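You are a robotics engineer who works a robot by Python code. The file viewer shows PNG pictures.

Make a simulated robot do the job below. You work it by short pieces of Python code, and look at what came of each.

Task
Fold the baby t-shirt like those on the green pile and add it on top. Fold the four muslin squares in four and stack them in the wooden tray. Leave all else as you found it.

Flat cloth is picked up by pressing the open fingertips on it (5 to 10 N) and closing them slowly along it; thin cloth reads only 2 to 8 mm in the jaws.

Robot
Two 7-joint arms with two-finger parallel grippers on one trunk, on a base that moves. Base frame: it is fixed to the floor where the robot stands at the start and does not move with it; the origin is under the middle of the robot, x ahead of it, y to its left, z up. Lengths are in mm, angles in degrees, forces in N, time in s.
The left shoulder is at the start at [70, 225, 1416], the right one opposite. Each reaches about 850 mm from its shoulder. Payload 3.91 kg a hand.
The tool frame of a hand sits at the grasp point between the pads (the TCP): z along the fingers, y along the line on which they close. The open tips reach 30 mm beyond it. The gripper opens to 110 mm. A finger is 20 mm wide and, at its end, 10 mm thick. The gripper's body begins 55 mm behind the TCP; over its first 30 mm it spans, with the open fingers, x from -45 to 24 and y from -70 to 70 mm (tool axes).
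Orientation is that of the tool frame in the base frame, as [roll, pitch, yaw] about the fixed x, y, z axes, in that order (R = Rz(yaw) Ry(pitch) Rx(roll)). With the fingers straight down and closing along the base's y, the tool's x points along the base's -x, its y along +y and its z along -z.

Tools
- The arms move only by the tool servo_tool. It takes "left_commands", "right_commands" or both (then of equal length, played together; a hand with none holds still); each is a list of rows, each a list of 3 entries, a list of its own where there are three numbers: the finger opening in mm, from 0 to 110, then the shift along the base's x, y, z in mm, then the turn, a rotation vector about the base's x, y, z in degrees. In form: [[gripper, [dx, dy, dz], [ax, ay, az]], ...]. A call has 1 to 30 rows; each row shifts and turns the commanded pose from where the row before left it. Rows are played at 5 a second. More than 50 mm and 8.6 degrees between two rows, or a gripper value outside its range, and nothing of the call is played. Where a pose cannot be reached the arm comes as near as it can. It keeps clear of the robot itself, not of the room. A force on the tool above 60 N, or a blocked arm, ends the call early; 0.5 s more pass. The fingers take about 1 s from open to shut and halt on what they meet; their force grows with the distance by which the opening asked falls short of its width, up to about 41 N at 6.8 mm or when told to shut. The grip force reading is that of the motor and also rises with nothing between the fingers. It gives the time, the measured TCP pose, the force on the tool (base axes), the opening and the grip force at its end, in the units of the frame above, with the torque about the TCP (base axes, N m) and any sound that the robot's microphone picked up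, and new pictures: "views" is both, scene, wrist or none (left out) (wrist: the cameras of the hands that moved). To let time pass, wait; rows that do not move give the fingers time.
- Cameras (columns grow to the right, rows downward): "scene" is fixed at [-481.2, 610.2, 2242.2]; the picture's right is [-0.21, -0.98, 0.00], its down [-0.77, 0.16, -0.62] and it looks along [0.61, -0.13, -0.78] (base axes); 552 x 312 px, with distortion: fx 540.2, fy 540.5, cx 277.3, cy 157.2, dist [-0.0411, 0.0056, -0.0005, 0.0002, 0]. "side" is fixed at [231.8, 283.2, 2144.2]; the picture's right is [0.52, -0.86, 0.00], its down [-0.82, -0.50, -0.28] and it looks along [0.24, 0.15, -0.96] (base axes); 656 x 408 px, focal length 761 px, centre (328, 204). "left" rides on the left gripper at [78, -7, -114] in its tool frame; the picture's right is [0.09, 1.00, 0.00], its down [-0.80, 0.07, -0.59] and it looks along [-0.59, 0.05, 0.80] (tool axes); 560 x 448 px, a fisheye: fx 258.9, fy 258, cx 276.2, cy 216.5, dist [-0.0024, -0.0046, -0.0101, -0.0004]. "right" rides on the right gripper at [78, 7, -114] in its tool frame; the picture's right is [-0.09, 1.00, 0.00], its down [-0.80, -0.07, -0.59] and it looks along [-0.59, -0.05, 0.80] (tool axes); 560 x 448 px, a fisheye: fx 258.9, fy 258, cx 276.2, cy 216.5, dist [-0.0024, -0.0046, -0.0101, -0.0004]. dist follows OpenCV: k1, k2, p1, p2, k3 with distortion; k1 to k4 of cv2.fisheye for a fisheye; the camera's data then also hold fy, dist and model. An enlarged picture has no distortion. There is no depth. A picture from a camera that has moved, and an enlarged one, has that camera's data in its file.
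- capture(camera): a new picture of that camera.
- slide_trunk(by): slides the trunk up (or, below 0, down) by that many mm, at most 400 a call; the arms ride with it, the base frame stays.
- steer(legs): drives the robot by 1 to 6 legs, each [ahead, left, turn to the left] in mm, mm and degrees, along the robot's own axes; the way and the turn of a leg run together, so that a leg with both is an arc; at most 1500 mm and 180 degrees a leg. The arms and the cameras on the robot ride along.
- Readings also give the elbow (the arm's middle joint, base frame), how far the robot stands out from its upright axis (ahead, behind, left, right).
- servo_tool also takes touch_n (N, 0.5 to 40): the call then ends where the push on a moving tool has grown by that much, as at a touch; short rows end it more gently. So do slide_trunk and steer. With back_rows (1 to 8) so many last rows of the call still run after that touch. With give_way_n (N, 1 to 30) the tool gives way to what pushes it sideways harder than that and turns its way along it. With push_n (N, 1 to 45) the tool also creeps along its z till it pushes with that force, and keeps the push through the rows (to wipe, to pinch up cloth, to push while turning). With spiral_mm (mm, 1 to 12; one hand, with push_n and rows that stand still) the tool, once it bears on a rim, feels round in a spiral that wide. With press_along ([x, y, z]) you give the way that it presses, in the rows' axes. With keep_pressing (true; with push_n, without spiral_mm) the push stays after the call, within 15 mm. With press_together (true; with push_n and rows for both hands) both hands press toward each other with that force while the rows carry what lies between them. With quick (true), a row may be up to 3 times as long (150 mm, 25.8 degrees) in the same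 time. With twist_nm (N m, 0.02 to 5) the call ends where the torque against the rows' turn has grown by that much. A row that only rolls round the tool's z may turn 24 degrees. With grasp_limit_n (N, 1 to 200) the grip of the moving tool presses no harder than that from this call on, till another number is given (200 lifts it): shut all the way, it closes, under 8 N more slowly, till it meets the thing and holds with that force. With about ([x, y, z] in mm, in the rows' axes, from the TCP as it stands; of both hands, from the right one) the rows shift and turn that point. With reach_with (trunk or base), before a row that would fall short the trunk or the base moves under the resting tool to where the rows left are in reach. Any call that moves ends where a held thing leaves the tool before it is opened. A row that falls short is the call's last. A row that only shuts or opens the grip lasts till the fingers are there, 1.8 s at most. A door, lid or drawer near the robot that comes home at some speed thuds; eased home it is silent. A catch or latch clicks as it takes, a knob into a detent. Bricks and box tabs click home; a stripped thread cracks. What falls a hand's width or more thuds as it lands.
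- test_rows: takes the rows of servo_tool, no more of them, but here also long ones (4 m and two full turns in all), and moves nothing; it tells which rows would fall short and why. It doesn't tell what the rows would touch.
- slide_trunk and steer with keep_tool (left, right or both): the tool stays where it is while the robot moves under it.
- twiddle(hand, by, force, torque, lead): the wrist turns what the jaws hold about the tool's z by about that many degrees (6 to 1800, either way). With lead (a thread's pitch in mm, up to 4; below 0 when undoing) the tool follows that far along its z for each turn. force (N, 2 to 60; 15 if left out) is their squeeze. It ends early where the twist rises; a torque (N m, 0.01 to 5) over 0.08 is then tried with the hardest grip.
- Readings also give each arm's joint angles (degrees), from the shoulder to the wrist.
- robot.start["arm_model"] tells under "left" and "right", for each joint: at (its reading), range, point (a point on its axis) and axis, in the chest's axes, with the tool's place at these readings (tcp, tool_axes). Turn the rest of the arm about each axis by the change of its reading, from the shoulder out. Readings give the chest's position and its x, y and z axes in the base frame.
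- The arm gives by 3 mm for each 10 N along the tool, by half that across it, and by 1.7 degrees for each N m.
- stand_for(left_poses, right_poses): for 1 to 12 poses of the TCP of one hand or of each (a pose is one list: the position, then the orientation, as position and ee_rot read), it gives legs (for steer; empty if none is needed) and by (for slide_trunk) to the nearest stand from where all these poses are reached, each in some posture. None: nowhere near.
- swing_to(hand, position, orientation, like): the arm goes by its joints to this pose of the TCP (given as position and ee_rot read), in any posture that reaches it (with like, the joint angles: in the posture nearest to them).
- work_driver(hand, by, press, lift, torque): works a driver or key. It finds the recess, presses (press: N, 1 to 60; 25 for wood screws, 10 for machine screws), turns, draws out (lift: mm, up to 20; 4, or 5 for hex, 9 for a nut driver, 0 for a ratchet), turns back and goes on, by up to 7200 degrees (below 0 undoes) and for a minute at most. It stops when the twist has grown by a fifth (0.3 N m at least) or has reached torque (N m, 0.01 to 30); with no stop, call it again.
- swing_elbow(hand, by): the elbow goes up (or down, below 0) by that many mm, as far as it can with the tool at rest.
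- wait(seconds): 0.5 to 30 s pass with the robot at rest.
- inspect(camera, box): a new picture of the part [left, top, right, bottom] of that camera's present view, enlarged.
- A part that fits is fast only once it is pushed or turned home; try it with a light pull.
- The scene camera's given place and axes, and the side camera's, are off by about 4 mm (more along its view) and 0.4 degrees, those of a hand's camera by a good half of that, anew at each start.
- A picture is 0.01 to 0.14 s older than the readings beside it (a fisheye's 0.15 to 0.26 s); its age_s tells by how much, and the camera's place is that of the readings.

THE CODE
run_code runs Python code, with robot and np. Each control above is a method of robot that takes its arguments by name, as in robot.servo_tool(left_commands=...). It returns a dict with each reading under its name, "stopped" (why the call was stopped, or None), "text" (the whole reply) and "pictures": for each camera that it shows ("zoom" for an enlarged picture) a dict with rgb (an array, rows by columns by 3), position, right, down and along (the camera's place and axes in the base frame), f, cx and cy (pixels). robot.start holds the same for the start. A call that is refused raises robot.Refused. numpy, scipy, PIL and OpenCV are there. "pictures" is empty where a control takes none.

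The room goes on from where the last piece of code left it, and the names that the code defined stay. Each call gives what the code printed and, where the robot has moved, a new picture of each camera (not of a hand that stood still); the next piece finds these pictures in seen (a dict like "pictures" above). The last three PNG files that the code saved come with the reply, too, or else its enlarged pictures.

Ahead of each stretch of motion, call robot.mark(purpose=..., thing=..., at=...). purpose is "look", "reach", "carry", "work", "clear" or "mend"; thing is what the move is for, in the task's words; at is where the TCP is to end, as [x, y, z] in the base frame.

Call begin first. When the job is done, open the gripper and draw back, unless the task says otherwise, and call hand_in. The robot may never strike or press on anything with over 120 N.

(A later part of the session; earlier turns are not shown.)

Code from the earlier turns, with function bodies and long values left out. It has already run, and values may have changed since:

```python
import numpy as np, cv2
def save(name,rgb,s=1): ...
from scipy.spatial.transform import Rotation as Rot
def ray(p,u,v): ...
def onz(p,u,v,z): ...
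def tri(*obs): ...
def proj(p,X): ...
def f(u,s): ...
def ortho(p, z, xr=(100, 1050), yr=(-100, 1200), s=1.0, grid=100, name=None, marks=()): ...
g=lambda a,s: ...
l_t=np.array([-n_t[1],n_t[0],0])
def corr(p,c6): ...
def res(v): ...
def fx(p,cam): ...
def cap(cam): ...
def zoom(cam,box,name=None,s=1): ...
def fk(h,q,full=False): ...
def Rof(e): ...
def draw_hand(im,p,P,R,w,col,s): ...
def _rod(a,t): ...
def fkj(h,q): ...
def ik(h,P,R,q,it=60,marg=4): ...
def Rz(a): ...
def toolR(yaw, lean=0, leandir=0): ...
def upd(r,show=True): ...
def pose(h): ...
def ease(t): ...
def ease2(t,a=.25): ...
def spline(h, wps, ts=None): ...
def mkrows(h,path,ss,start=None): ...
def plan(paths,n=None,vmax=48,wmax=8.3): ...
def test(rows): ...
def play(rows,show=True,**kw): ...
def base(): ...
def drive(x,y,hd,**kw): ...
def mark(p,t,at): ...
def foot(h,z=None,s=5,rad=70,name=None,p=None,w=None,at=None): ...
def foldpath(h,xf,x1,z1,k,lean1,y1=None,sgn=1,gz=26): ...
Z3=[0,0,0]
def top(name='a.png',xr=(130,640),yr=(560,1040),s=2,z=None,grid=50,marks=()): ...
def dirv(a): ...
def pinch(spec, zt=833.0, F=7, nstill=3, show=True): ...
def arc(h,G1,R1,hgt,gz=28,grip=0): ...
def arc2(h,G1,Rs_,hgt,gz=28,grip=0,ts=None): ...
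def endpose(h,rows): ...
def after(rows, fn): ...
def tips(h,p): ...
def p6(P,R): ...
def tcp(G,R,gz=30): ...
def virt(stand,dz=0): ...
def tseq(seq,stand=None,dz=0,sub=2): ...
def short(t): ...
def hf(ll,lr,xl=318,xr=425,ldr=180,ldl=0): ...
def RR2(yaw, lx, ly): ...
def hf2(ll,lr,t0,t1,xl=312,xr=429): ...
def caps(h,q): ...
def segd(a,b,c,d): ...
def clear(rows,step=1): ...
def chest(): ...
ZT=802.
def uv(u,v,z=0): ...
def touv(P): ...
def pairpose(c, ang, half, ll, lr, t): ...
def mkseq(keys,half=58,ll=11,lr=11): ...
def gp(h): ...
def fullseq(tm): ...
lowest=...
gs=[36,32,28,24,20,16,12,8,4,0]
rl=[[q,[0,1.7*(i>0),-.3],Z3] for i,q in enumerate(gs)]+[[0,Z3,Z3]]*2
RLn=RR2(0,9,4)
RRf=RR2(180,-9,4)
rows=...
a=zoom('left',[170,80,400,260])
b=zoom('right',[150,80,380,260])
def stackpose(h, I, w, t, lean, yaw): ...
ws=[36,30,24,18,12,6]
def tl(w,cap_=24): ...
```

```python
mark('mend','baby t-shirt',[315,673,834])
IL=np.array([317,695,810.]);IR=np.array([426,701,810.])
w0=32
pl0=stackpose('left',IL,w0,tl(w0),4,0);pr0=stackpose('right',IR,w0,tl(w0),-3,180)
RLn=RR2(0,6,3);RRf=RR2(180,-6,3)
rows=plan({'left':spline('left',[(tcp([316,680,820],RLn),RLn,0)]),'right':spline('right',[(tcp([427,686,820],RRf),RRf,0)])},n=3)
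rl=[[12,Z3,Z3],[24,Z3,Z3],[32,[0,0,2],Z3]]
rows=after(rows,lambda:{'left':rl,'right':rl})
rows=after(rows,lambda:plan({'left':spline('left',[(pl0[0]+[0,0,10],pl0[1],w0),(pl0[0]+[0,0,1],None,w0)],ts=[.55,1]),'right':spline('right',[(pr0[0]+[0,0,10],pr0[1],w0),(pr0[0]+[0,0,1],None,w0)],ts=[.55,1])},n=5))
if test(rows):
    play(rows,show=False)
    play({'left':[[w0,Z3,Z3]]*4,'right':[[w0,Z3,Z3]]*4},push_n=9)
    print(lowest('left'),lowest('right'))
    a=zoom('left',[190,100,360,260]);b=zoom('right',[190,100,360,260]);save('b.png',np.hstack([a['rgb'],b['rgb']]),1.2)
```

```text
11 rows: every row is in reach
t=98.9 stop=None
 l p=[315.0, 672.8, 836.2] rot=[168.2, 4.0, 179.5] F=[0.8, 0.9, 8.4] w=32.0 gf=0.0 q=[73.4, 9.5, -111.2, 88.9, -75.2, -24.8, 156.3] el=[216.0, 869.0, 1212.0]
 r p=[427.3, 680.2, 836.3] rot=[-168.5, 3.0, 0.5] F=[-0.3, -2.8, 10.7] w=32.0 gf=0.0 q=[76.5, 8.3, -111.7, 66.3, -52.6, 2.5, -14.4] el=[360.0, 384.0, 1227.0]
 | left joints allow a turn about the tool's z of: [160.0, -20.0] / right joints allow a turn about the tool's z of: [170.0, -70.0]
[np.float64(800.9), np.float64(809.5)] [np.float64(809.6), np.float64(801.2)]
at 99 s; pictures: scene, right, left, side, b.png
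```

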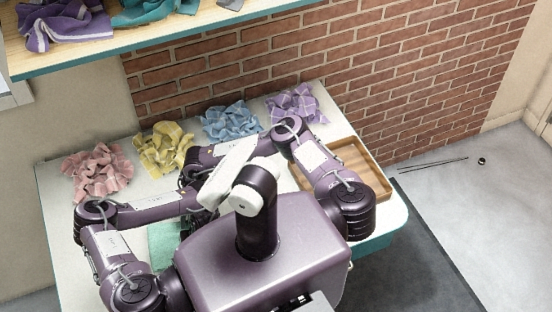

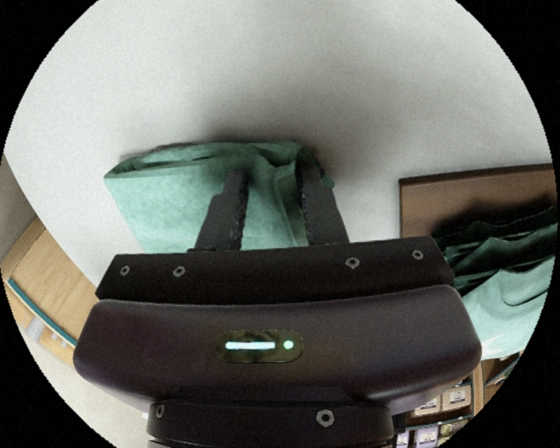

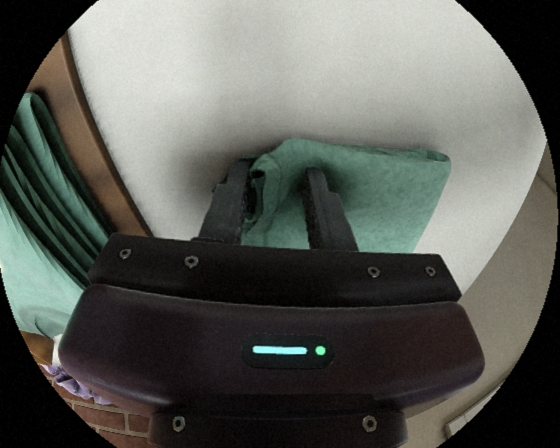

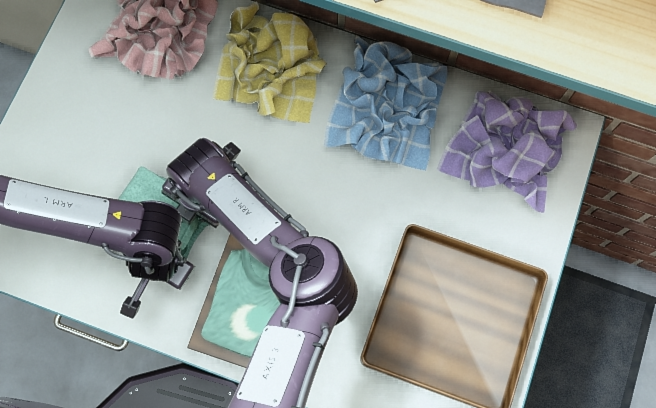

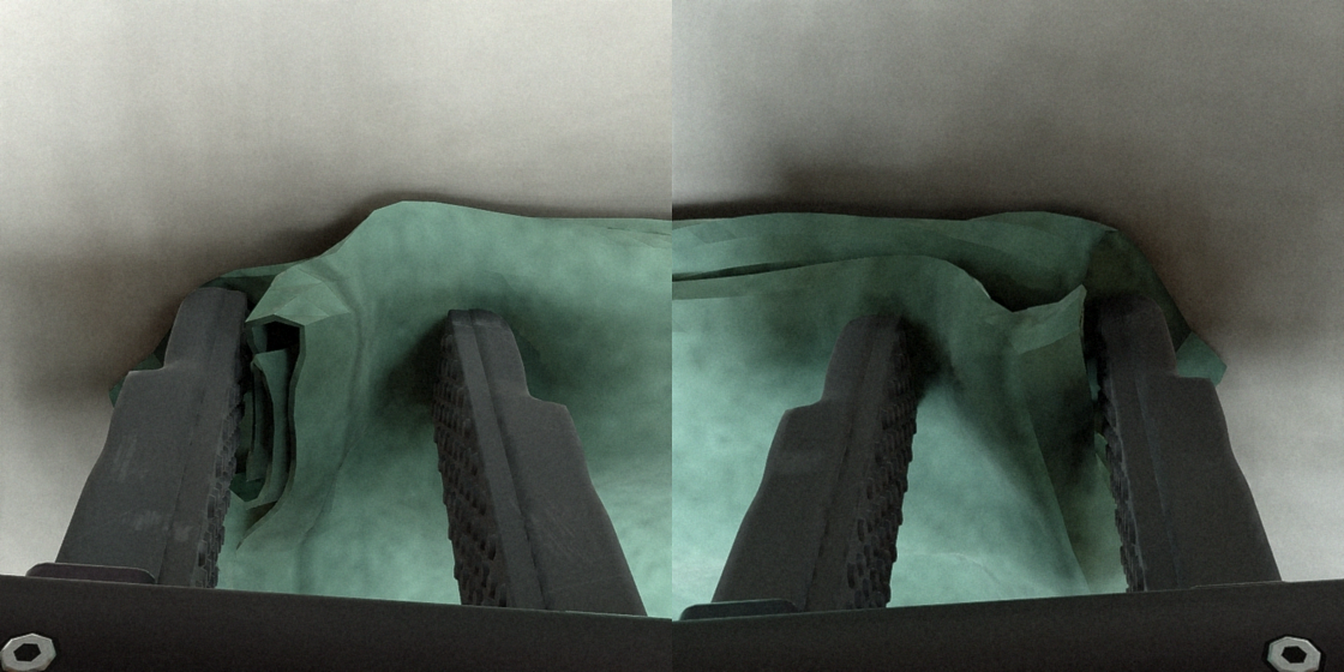

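```python
mark('reach','baby t-shirt',[315,681,834])
wsq=[32,29,26,23,20,17,14,11,8,6,6,6]
gq=[29,26,23,20,17,14,11,8,4,0,0,0]
def closing(h,lean,yaw):
    P0,R0_=stackpose(h,(0,0,0),32,tl(32),lean,yaw);rows=[]
    for i,(w,q) in enumerate(zip(wsq,gq)):
        P,R=stackpose(h,(0,0,-.09*min(i,9)),w,tl(w),lean,yaw)
        rows.append([q,[float(a) for a in P-P0],[float(a) for a in np.degrees(Rot.from_matrix(R@R0_.T).as_rotvec())]]);P0,R0_=P,R
    return rows
rows={'left':closing('left',4,0),'right':closing('right',-3,180)}
if test(rows): play(rows)
print(lowest('left'),lowest('right'))
a=zoom('left',[190,100,360,260]);b=zoom('right',[190,100,360,260]);save('b.png',np.hstack([a['rgb'],b['rgb']]),1.2)
```

```text
12 rows: every row is in reach
t=102.2 stop=None
 l p=[315.5, 678.4, 835.2] rot=[155.7, 3.7, 179.0] F=[-1.7, -0.3, 9.9] w=4.5 gf=40.9 q=[76.9, -3.3, -120.5, 81.3, -81.4, -20.0, 165.2] el=[237.0, 807.0, 1227.0]
 r p=[426.9, 686.5, 835.0] rot=[-156.0, 2.8, 0.8] F=[-0.6, -3.9, 7.5] w=7.0 gf=24.5 q=[73.1, 16.8, -109.4, 73.0, -40.3, 1.5, -18.7] el=[361.0, 338.0, 1213.0]
 | left joints allow a turn about the tool's z of: [160.0, -10.0] / right joints allow a turn about the tool's z of: [260.0, -180.0]
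[np.float64(802.2), np.float64(808.2)] [np.float64(808.6), np.float64(801.7)]
at 102 s; pictures: scene, right, left, side, b.png
```

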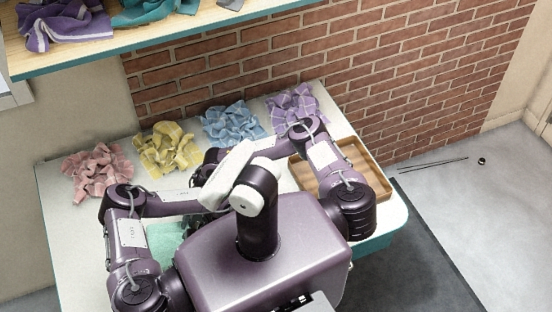

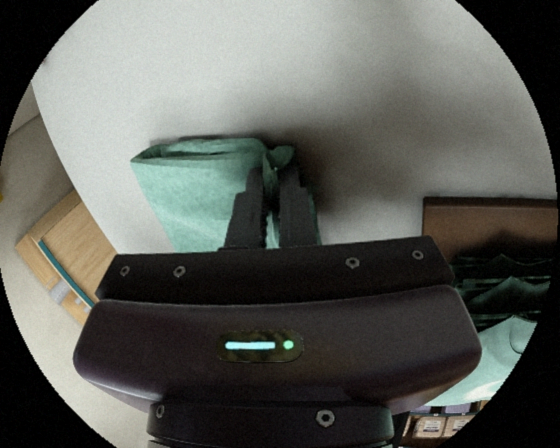

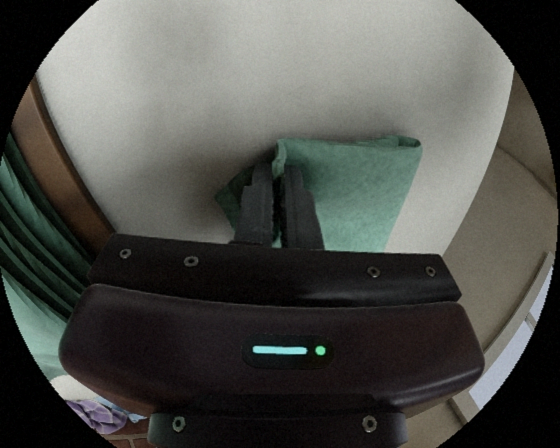

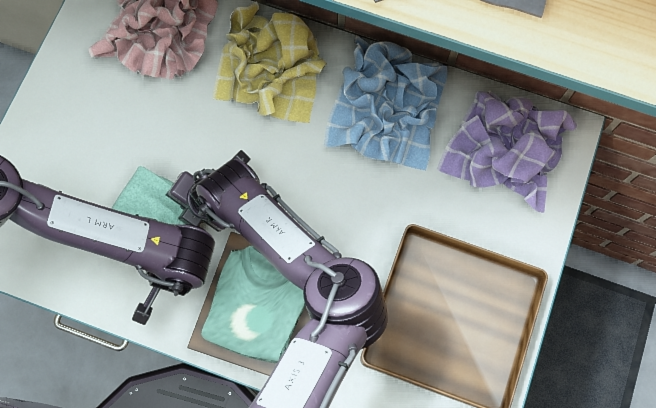

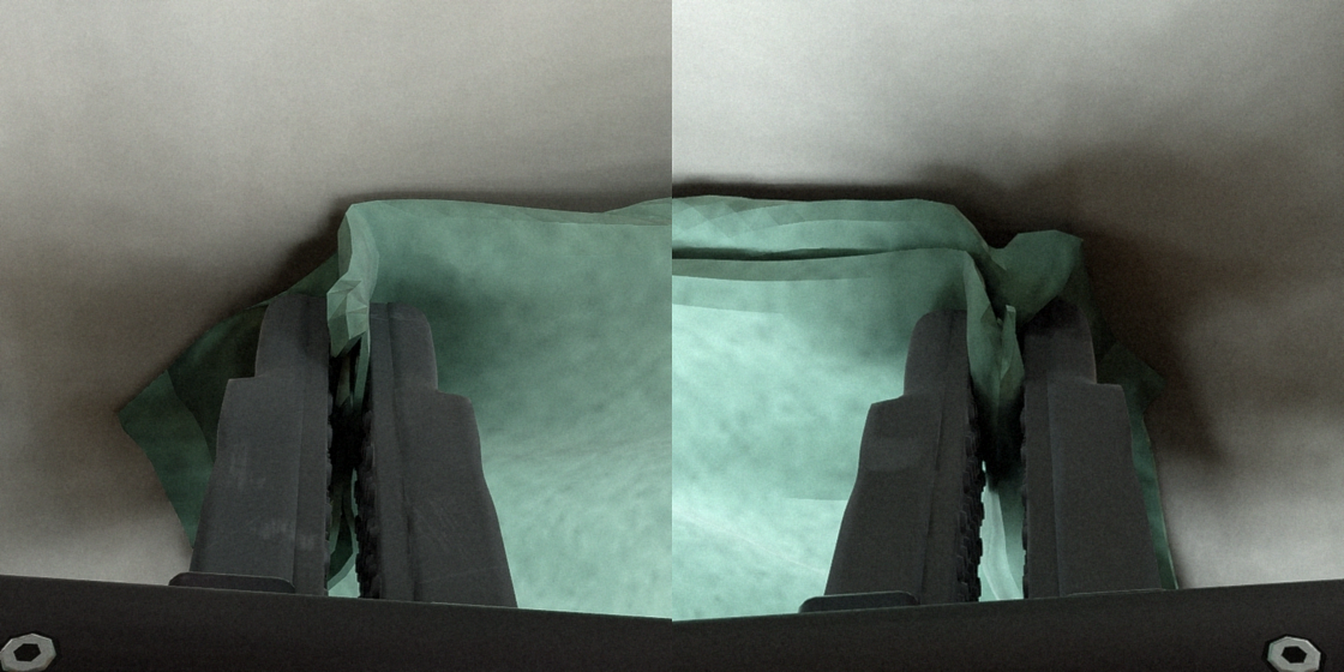

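```python
mark('carry','baby t-shirt',[312,690,870])
RLn=RR2(0,8,14);RRf=RR2(180,-8,14)
rows=plan({'left':spline('left',[(tcp([317,694,842],RLn),RLn,0)]),'right':spline('right',[(tcp([426,700,842],RRf),RRf,0)])},n=5)
if test(rows): play(rows)
a=zoom('left',[170,80,400,260]);b=zoom('right',[150,80,380,260]);save('b.png',np.hstack([a['rgb'],b['rgb']]),1.2)
```

```text
5 rows: every row is in reach
t=103.7 stop=None
 l p=[312.9, 688.3, 868.9] rot=[166.1, 8.2, 179.2] F=[0.2, 1.2, 1.1] w=4.5 gf=41.2 q=[82.0, 10.3, -116.4, 98.4, -74.7, -24.0, 164.9] el=[224.0, 876.0, 1254.0]
 r p=[430.1, 693.6, 868.0] rot=[-166.1, 8.1, 0.6] F=[0.9, -1.0, -0.7] w=6.7 gf=23.8 q=[78.7, 8.3, -108.8, 65.0, -55.5, 9.5, -14.7] el=[363.0, 385.0, 1239.0]
 | left joints allow a turn about the tool's z of: [350.0, -10.0] / right joints allow a turn about the tool's z of: [220.0, -180.0]
at 104 s; pictures: scene, right, left, side, b.png
```

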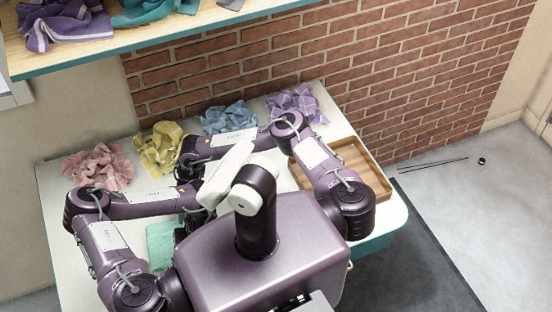

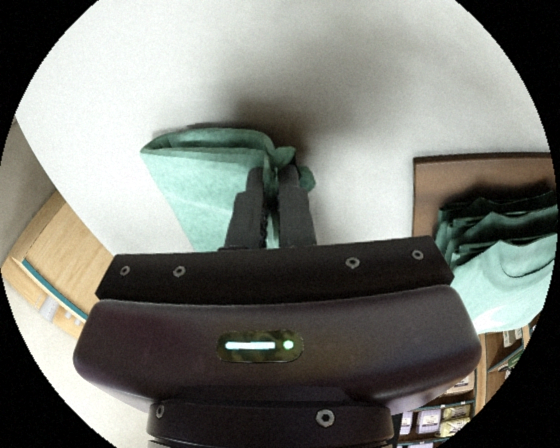

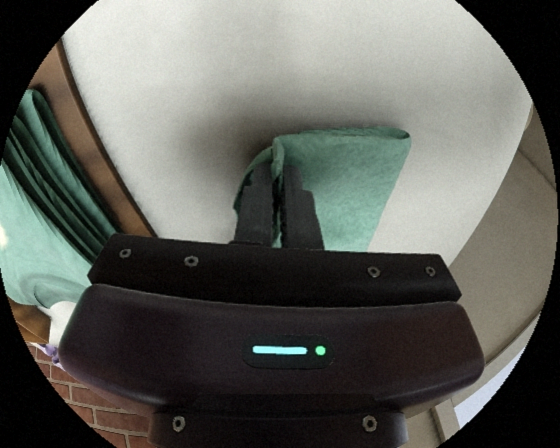

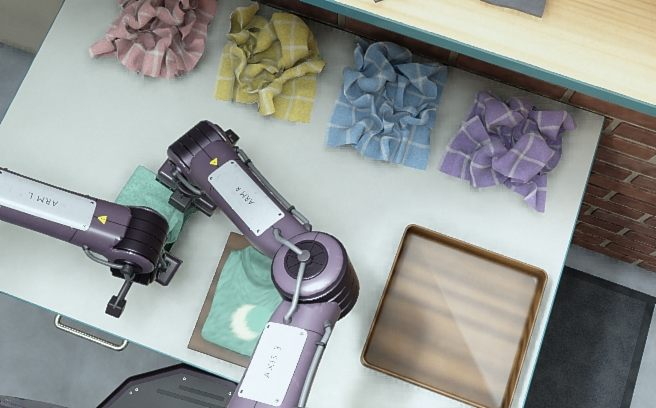

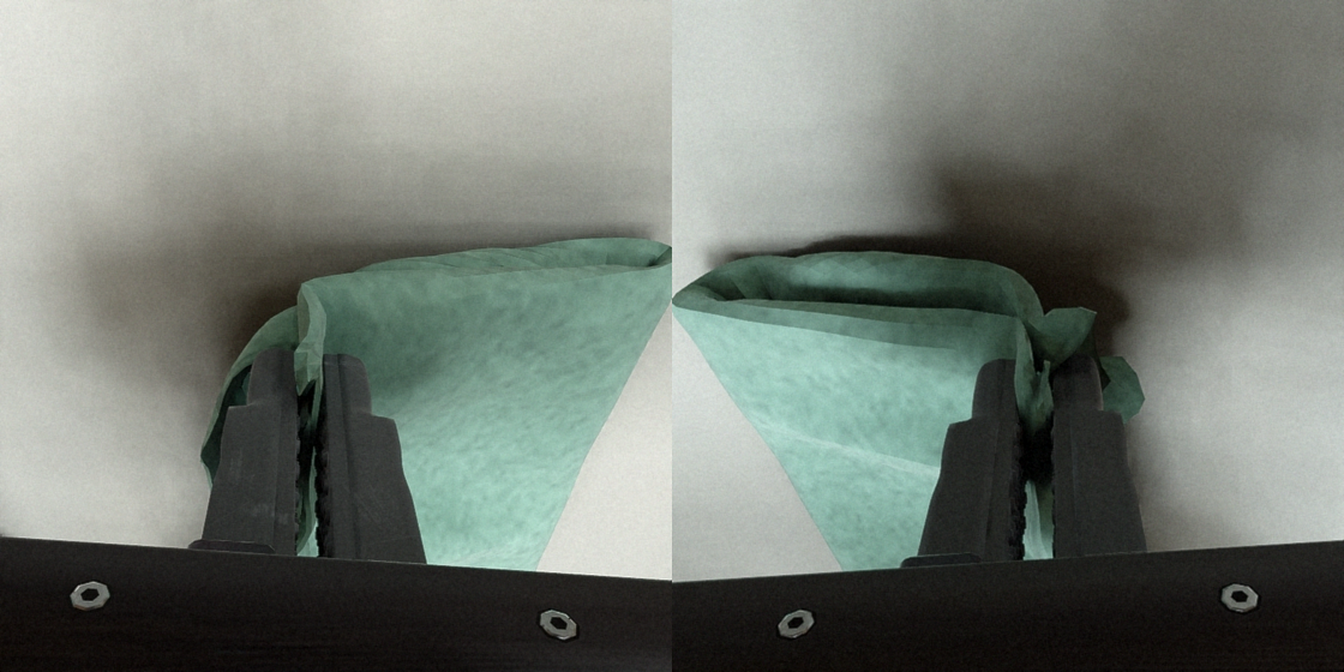

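```python
def pairpath(keys,half=55,ts=None,n=None,vmax=48):
    ps=[pairpose(c,a,half,ll,lr,t) for c,a,t,ll,lr in keys]
    if ts is None:
        c0=(gp('left')+gp('right'))/2;cs=np.array([c0]+[k[0] for k in keys],float);d=np.linalg.norm(np.diff(cs,axis=0),axis=1);ts=np.cumsum(d)/d.sum()
    return plan({'left':spline('left',[(p[0][0],p[0][1],0) for p in ps],ts),'right':spline('right',[(p[1][0],p[1][1],0) for p in ps],ts)},n=n,vmax=vmax)
mark('carry','baby t-shirt',[310,700,985])
rows=pairpath([((371,705,900),0,8,10,10),((368,700,960),-4,4,11,11)],vmax=20)
if test(rows): play(rows)
a=zoom('left',[170,80,400,260]);b=zoom('right',[150,80,380,260]);save('b.png',np.hstack([a['rgb'],b['rgb']]),1.2)
zoom('side',[100,150,260,310],'a.png',1.6);
```

```text
9 rows: every row is in reach
t=106.0 stop=None
 l p=[307.3, 703.2, 989.1] rot=[175.9, 10.6, 175.5] F=[-0.3, 0.3, 0.2] w=4.5 gf=41.1 q=[98.8, 26.4, -110.3, 119.6, -72.5, -12.7, 161.7] el=[183.0, 948.0, 1341.0]
 r p=[429.1, 694.3, 989.6] rot=[-175.8, 11.0, -3.3] F=[0.2, -0.7, -1.3] w=6.4 gf=23.8 q=[94.0, 3.9, -107.9, 66.9, -72.0, 21.7, -5.6] el=[364.0, 409.0, 1320.0]
 | left joints allow a turn about the tool's z of: [350.0, -10.0] / right joints allow a turn about the tool's z of: [180.0, -200.0]
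at 107 s; pictures: scene, right, left, side, b.png, a.png
```

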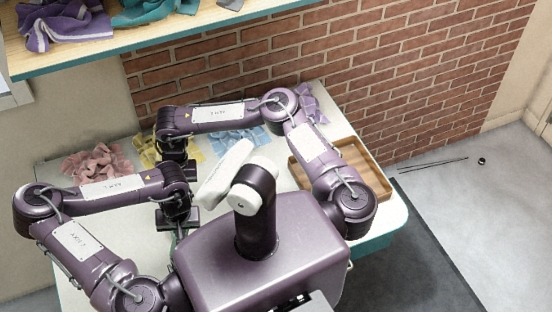

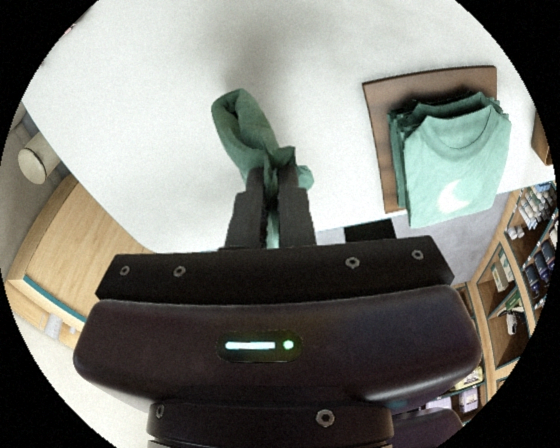

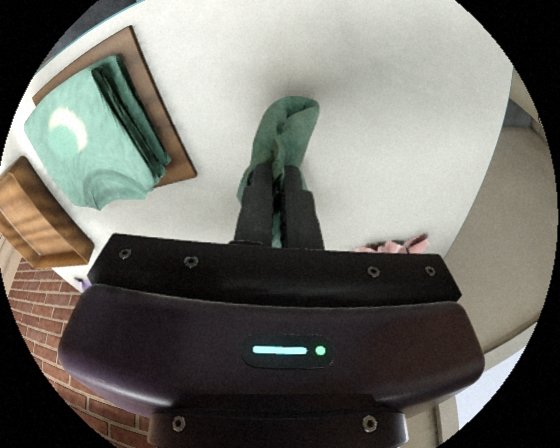

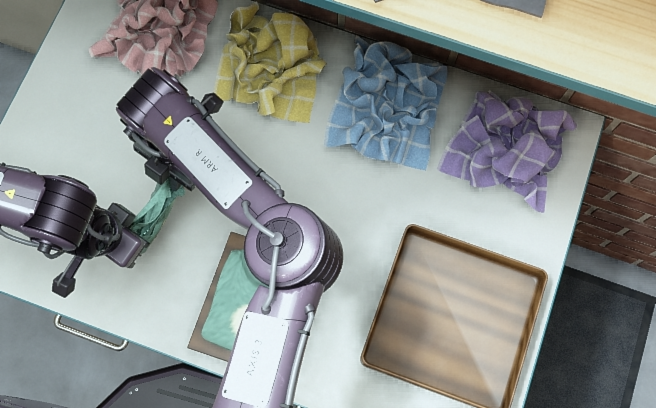

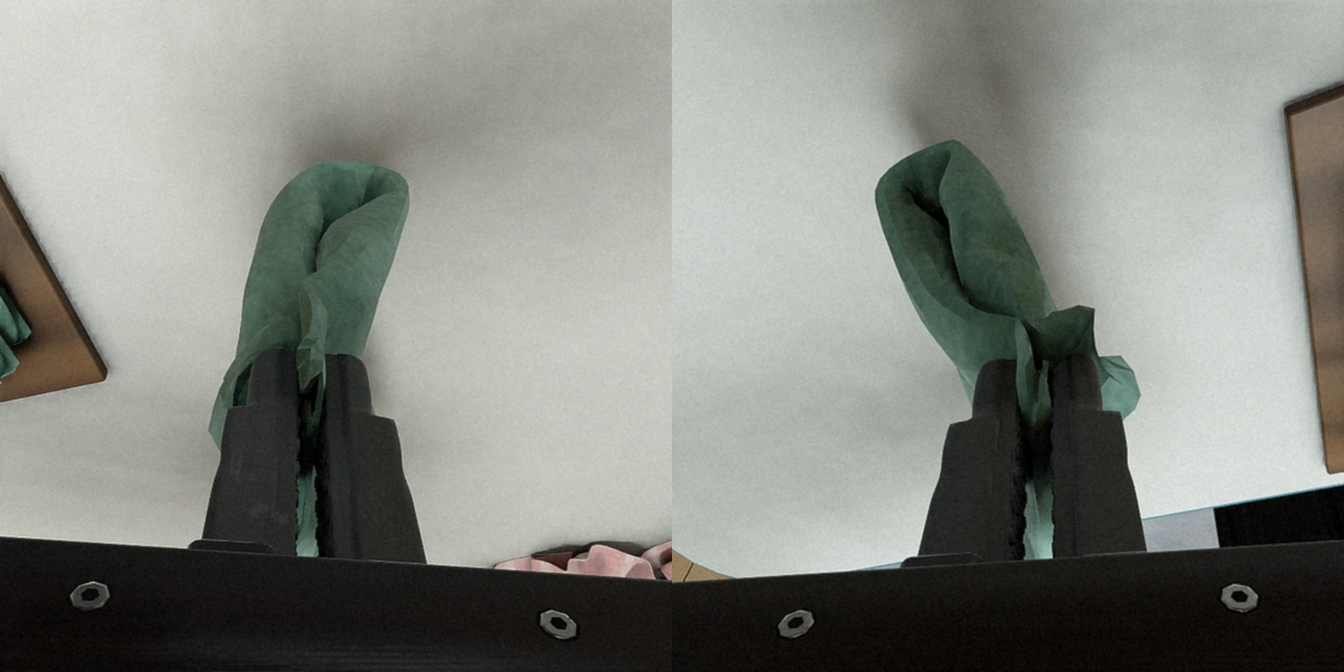

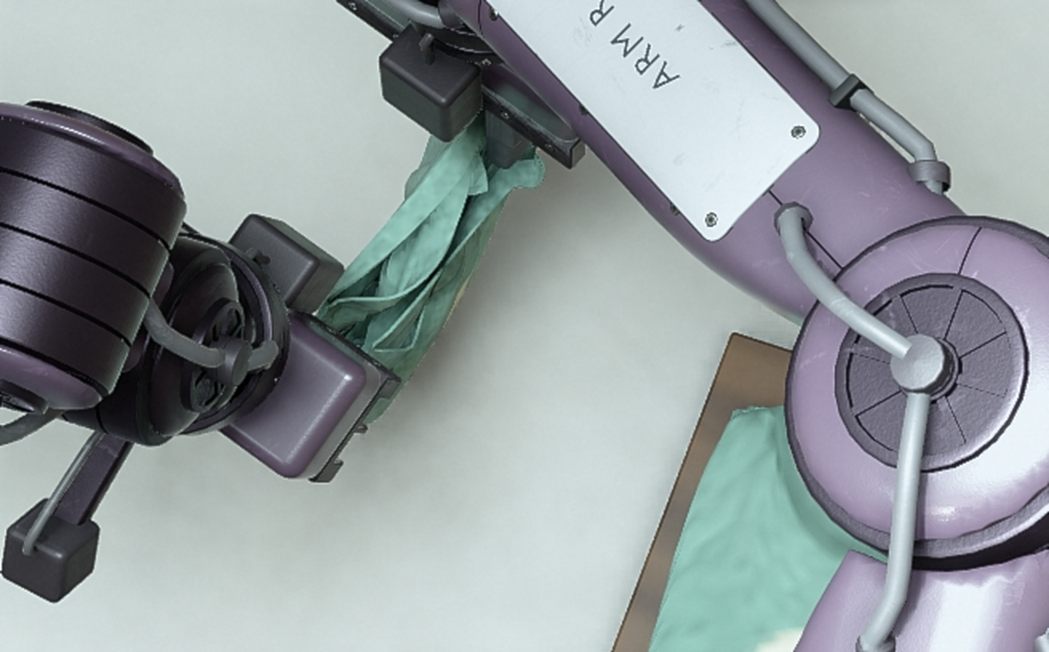

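```python
A=12.3-90
mark('carry','baby t-shirt',uv(350,470,1040))
for t in(-3,-7,-11):
    rows=pairpath([((355,655,1018),-22,0,12,12),(uv(385,500,1032),-55,t/2,12,12),(uv(352,414,1015),A,t,12,12)],vmax=28)
    if test(rows): play(rows);break
a=zoom('left',[130,40,420,260]);b=zoom('right',[130,40,420,260]);save('b.png',np.hstack([a['rgb'],b['rgb']]),1.2)
zoom('side',[170,215,350,400],'a.png',1.6);
```

```text
20 rows: every row is in reach
t=111.7 stop=None
 l p=[253.8, 533.3, 1044.6] rot=[-177.0, 12.2, 103.0] F=[1.4, 0.9, 0.9] w=4.5 gf=40.7 q=[102.7, 9.4, -100.8, 117.9, -63.9, 6.4, 106.3] el=[224.0, 870.0, 1368.0]
 r p=[279.5, 413.5, 1044.4] rot=[177.0, 12.0, -77.9] F=[-0.6, -0.6, 0.6] w=6.4 gf=22.8 q=[104.1, 74.3, -105.2, 144.0, -75.4, 7.1, 73.6] el=[247.0, 82.0, 1325.0]
 | left joints allow a turn about the tool's z of: [300.0, -70.0] / right joints allow a turn about the tool's z of: [90.0, -240.0]
at 113 s; pictures: scene, right, left, side, b.png, a.png
```

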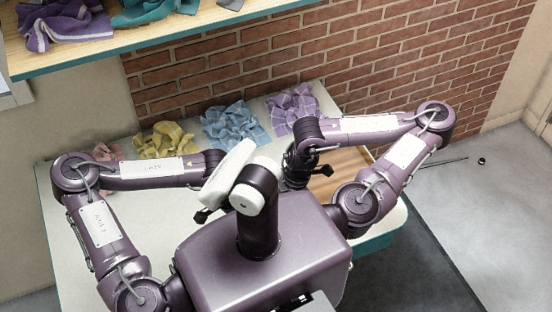

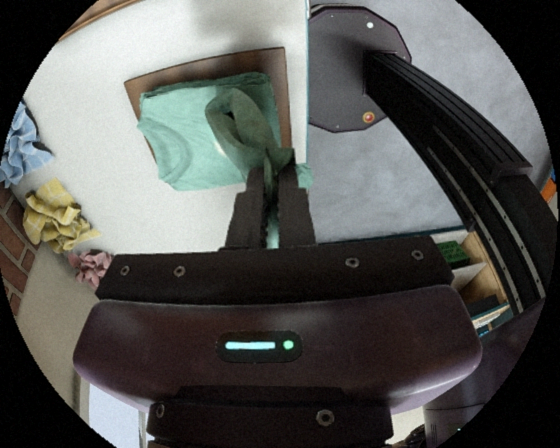

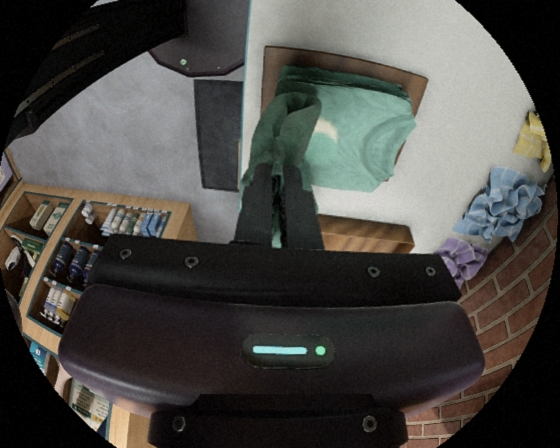

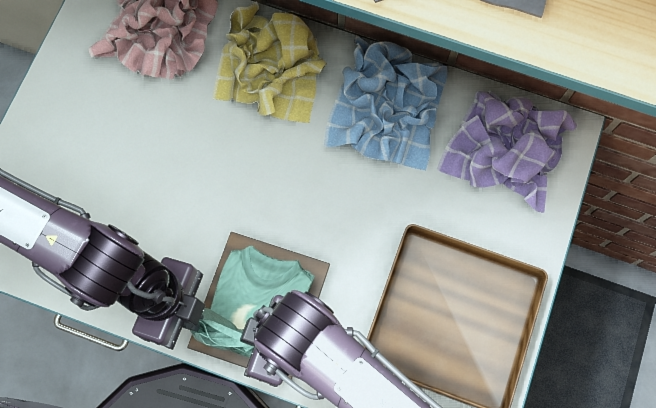

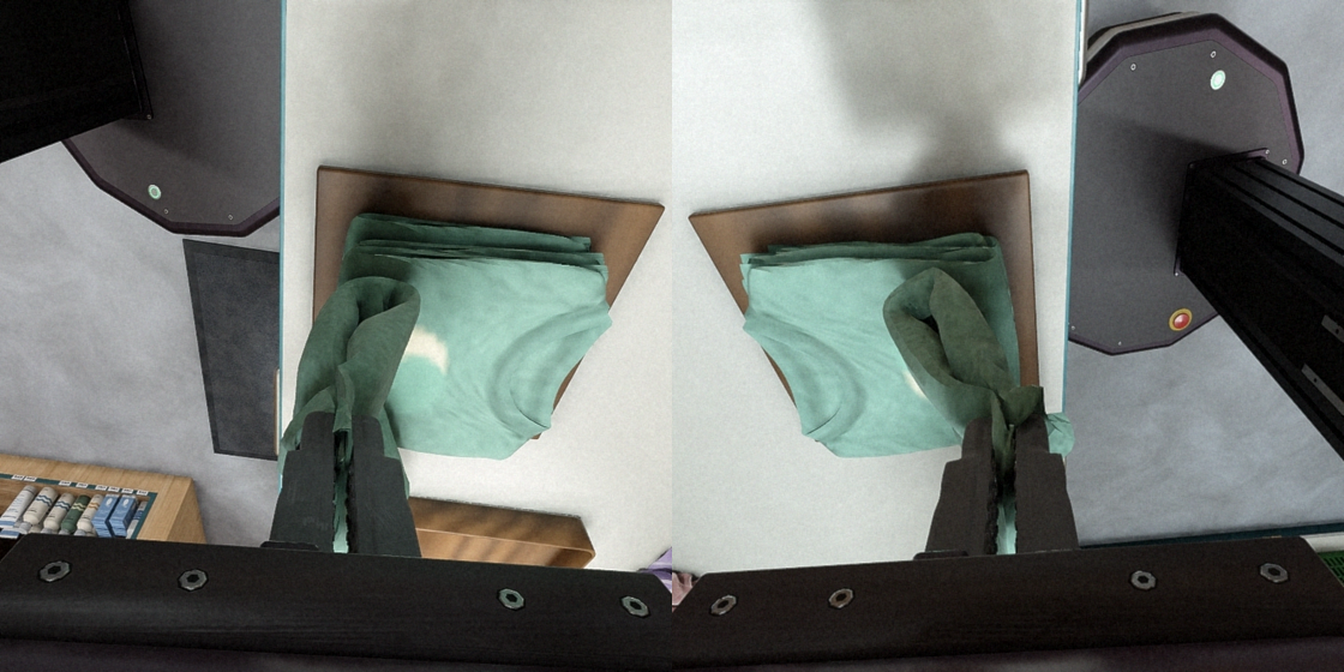

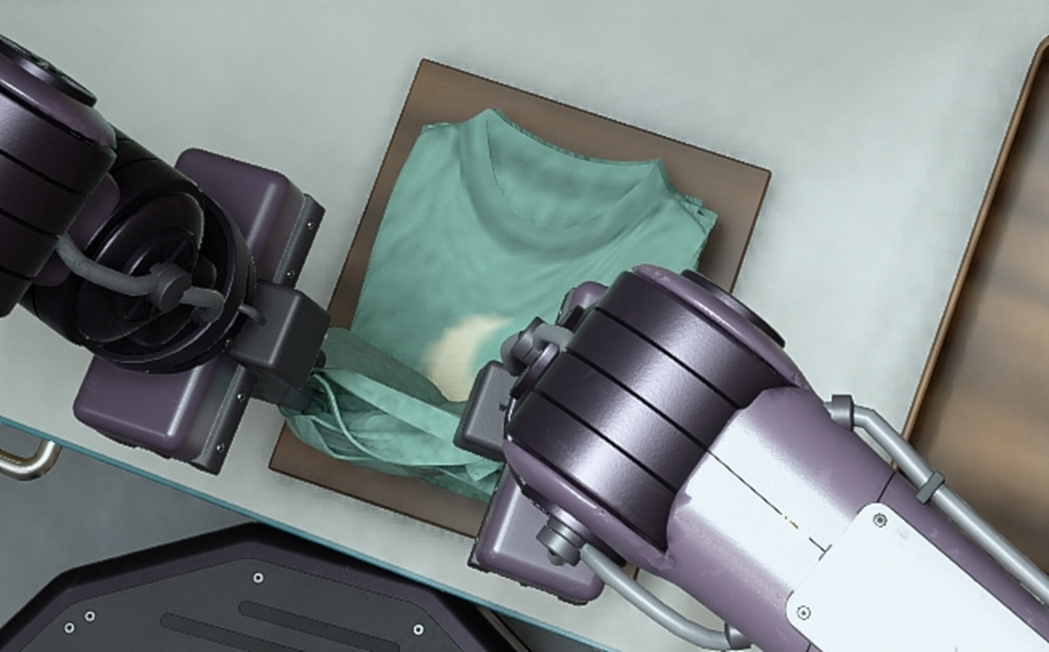

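```python
def onv(p,u_,v_,v):
    o,d=ray(p,u_,v_);t=(v-o@l_t)/(d@l_t);return touv(o+d*t)
for q in[(378,277),(420,297),(340,290)]: print('L',[onv(a,*g(q,1.2),v) for v in(484,492)])
for q in[(932-672,268),(884-672,305),(965-672,290)]: print('R',[onv(b,*g(q,1.2),v) for v in(336,344)])
print('pile top corners',[touv(onz(a,*g(q,1.2),z)) for q,z in[((607,268),858),((352,262),866),((612,322),860)]])
print([touv(onz(b,*g(q,1.2),z)) for q,z in[((748-672,268),860),((1000-672,255),866),((744-672,320),860)]])
print(tri((a,*g((612,322),1.2)),(b,*g((803-672,430),1.2))),tri((a,*g((548,428),1.2)),(b,*g((744-672,320),1.2))))
```

```text
L [array([361.4, 484. , 896.9]), array([360.2, 492. , 918.5])]
L [array([383.2, 484. , 914.7]), array([380.1, 492. , 934.7])]
L [array([342.5, 484. , 920.1]), array([343. , 492. , 939.6])]
R [array([384.3, 336. , 899.1]), array([387.1, 344. , 876.1])]
R [array([404.2, 336. , 938.9]), array([409. , 344. , 919.6])]
R [array([366.9, 336. , 930.3]), array([368.1, 344. , 910.3])]
pile top corners [array([496.6, 492.9, 858. ]), array([346.5, 478.7, 866. ]), array([516.5, 463.7, 860. ])]
[array([496. , 340.7, 860. ]), array([347.5, 343.7, 866. ]), array([514. , 370.4, 860. ])]
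(array([418.3, 553.6, 857. ]), [1.1, 1.1]) (array([437.2, 466.1, 854.1]), [1.2, 1.2])
at 113 s; pictures: none, as the robot has not moved
```

```python
mark('carry','baby t-shirt',uv(400,470,1000))
for u0,t in((328,-14),(332,-16),(338,-16)):
    rows=pairpath([(uv(u0+6,414,1005),A,t*.8,12,12),(uv(u0,414,990),A,t,12,12),(uv(360,414,986),A,t,12,12),(uv(398,414,975),A,t,12,12)],n=13)
    if test(rows): play(rows);break
a=zoom('left',[130,40,420,260]);b=zoom('right',[130,40,420,260]);save('b.png',np.hstack([a['rgb'],b['rgb']]),1.2)
zoom('side',[170,215,350,400],'a.png',1.6);
```

```text
13 rows: every row is in reach
t=115.5 stop=None
 l p=[305.1, 544.2, 1003.3] rot=[-165.7, 12.1, 103.6] F=[-0.1, -1.1, 0.2] w=4.5 gf=40.9 q=[97.8, 7.8, -106.9, 99.5, -61.0, 19.2, 90.0] el=[231.0, 864.0, 1339.0]
 r p=[331.8, 424.7, 1003.2] rot=[165.8, 11.7, -79.4] F=[-1.2, -2.0, -0.2] w=6.1 gf=23.0 q=[98.8, 62.0, -109.7, 122.6, -73.2, 14.7, 64.0] el=[296.0, 125.0, 1322.0]
 | left joints allow a turn about the tool's z of: [260.0, -90.0] / right joints allow a turn about the tool's z of: [110.0, -240.0]
at 116 s; pictures: scene, right, left, side, b.png, a.png
```

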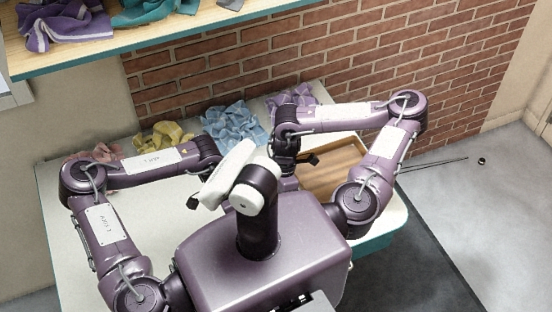

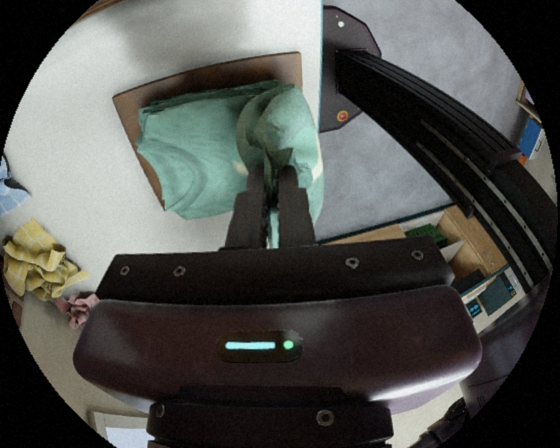

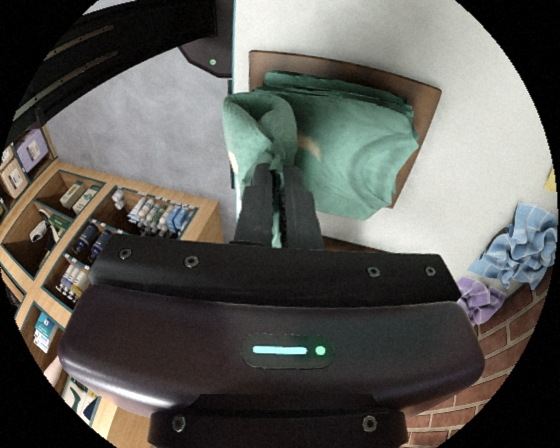

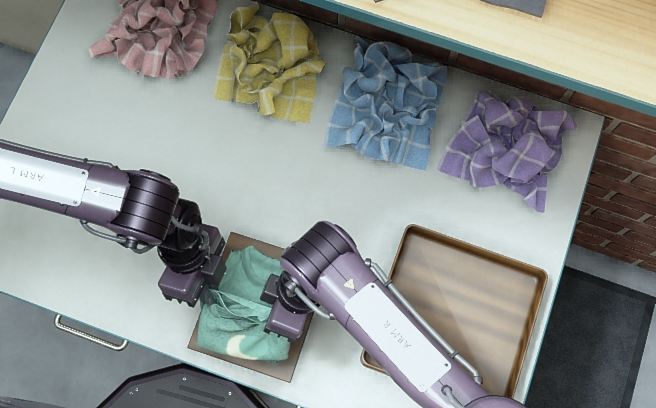

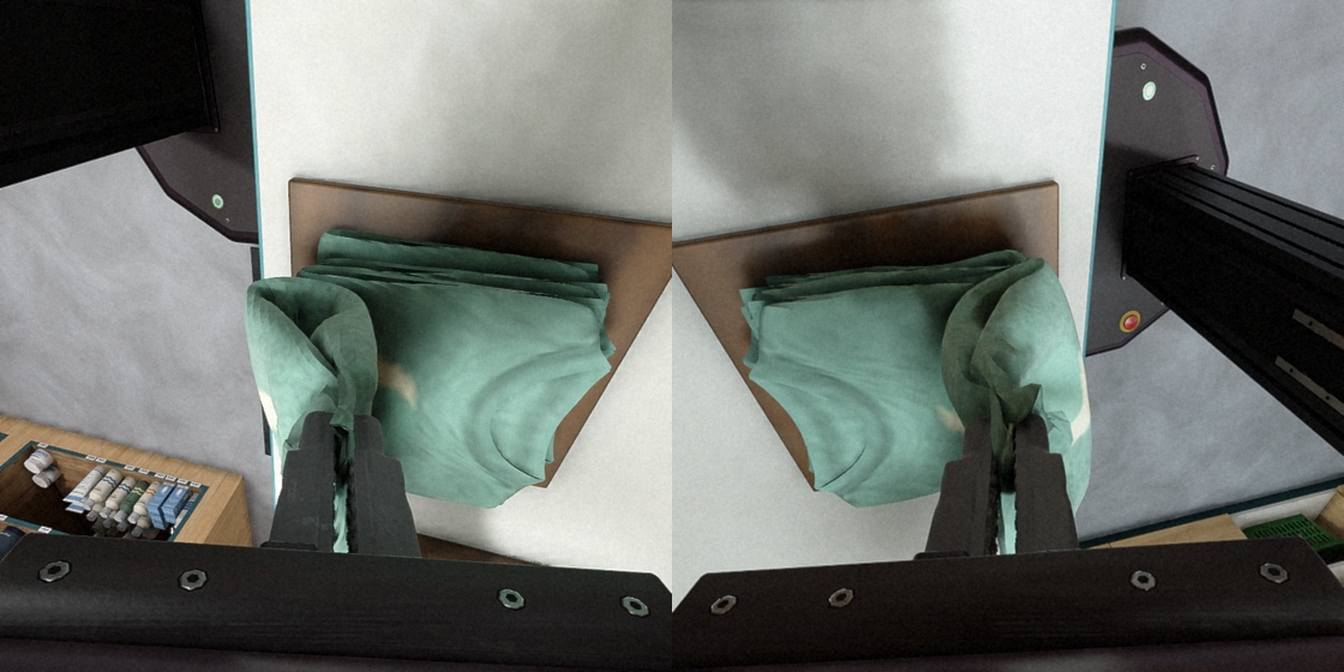

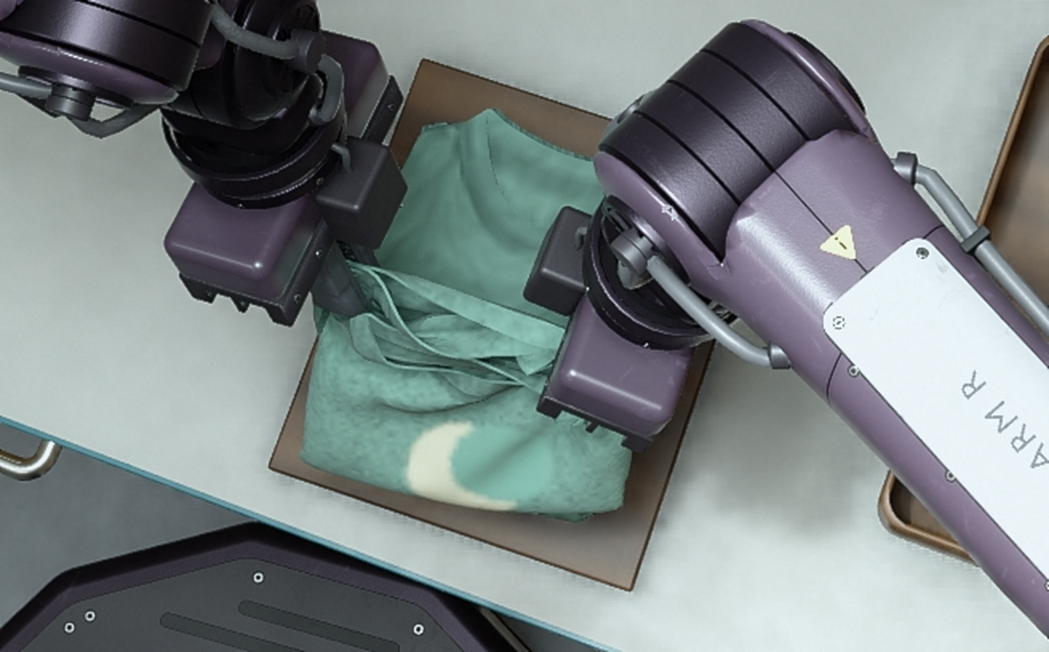

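```python
mark('carry','baby t-shirt',uv(480,468,910))
for t in(-24,-18,-12):
    rows=pairpath([(uv(426,413,954),A,-16,12,12),(uv(452,412,922),A,t*.9,12,12),(uv(470,412,884),A,t,11,11)],n=9)
    if test(rows): play(rows);break
a=zoom('left',[130,40,420,260]);b=zoom('right',[130,40,420,260]);save('b.png',np.hstack([a['rgb'],b['rgb']]),1.2)
zoom('side',[170,215,350,400],'a.png',1.6);
```

```text
9 rows: every row is in reach
t=118.5 stop=None
 l p=[380.5, 556.7, 911.5] rot=[-155.8, 10.7, 104.7] F=[1.0, -0.1, 4.0] w=4.5 gf=41.5 q=[87.5, -7.9, -120.1, 60.8, -60.3, 37.9, 69.5] el=[249.0, 786.0, 1283.0]
 r p=[406.3, 438.4, 912.3] rot=[156.0, 10.8, -80.0] F=[-1.1, -2.2, 5.5] w=6.4 gf=23.0 q=[88.5, 41.8, -116.2, 87.8, -69.9, 24.9, 48.3] el=[352.0, 213.0, 1290.0]
 | left joints allow a turn about the tool's z of: [270.0, -120.0] / right joints allow a turn about the tool's z of: [130.0, -230.0]
at 119 s; pictures: scene, right, left, side, b.png, a.png
```

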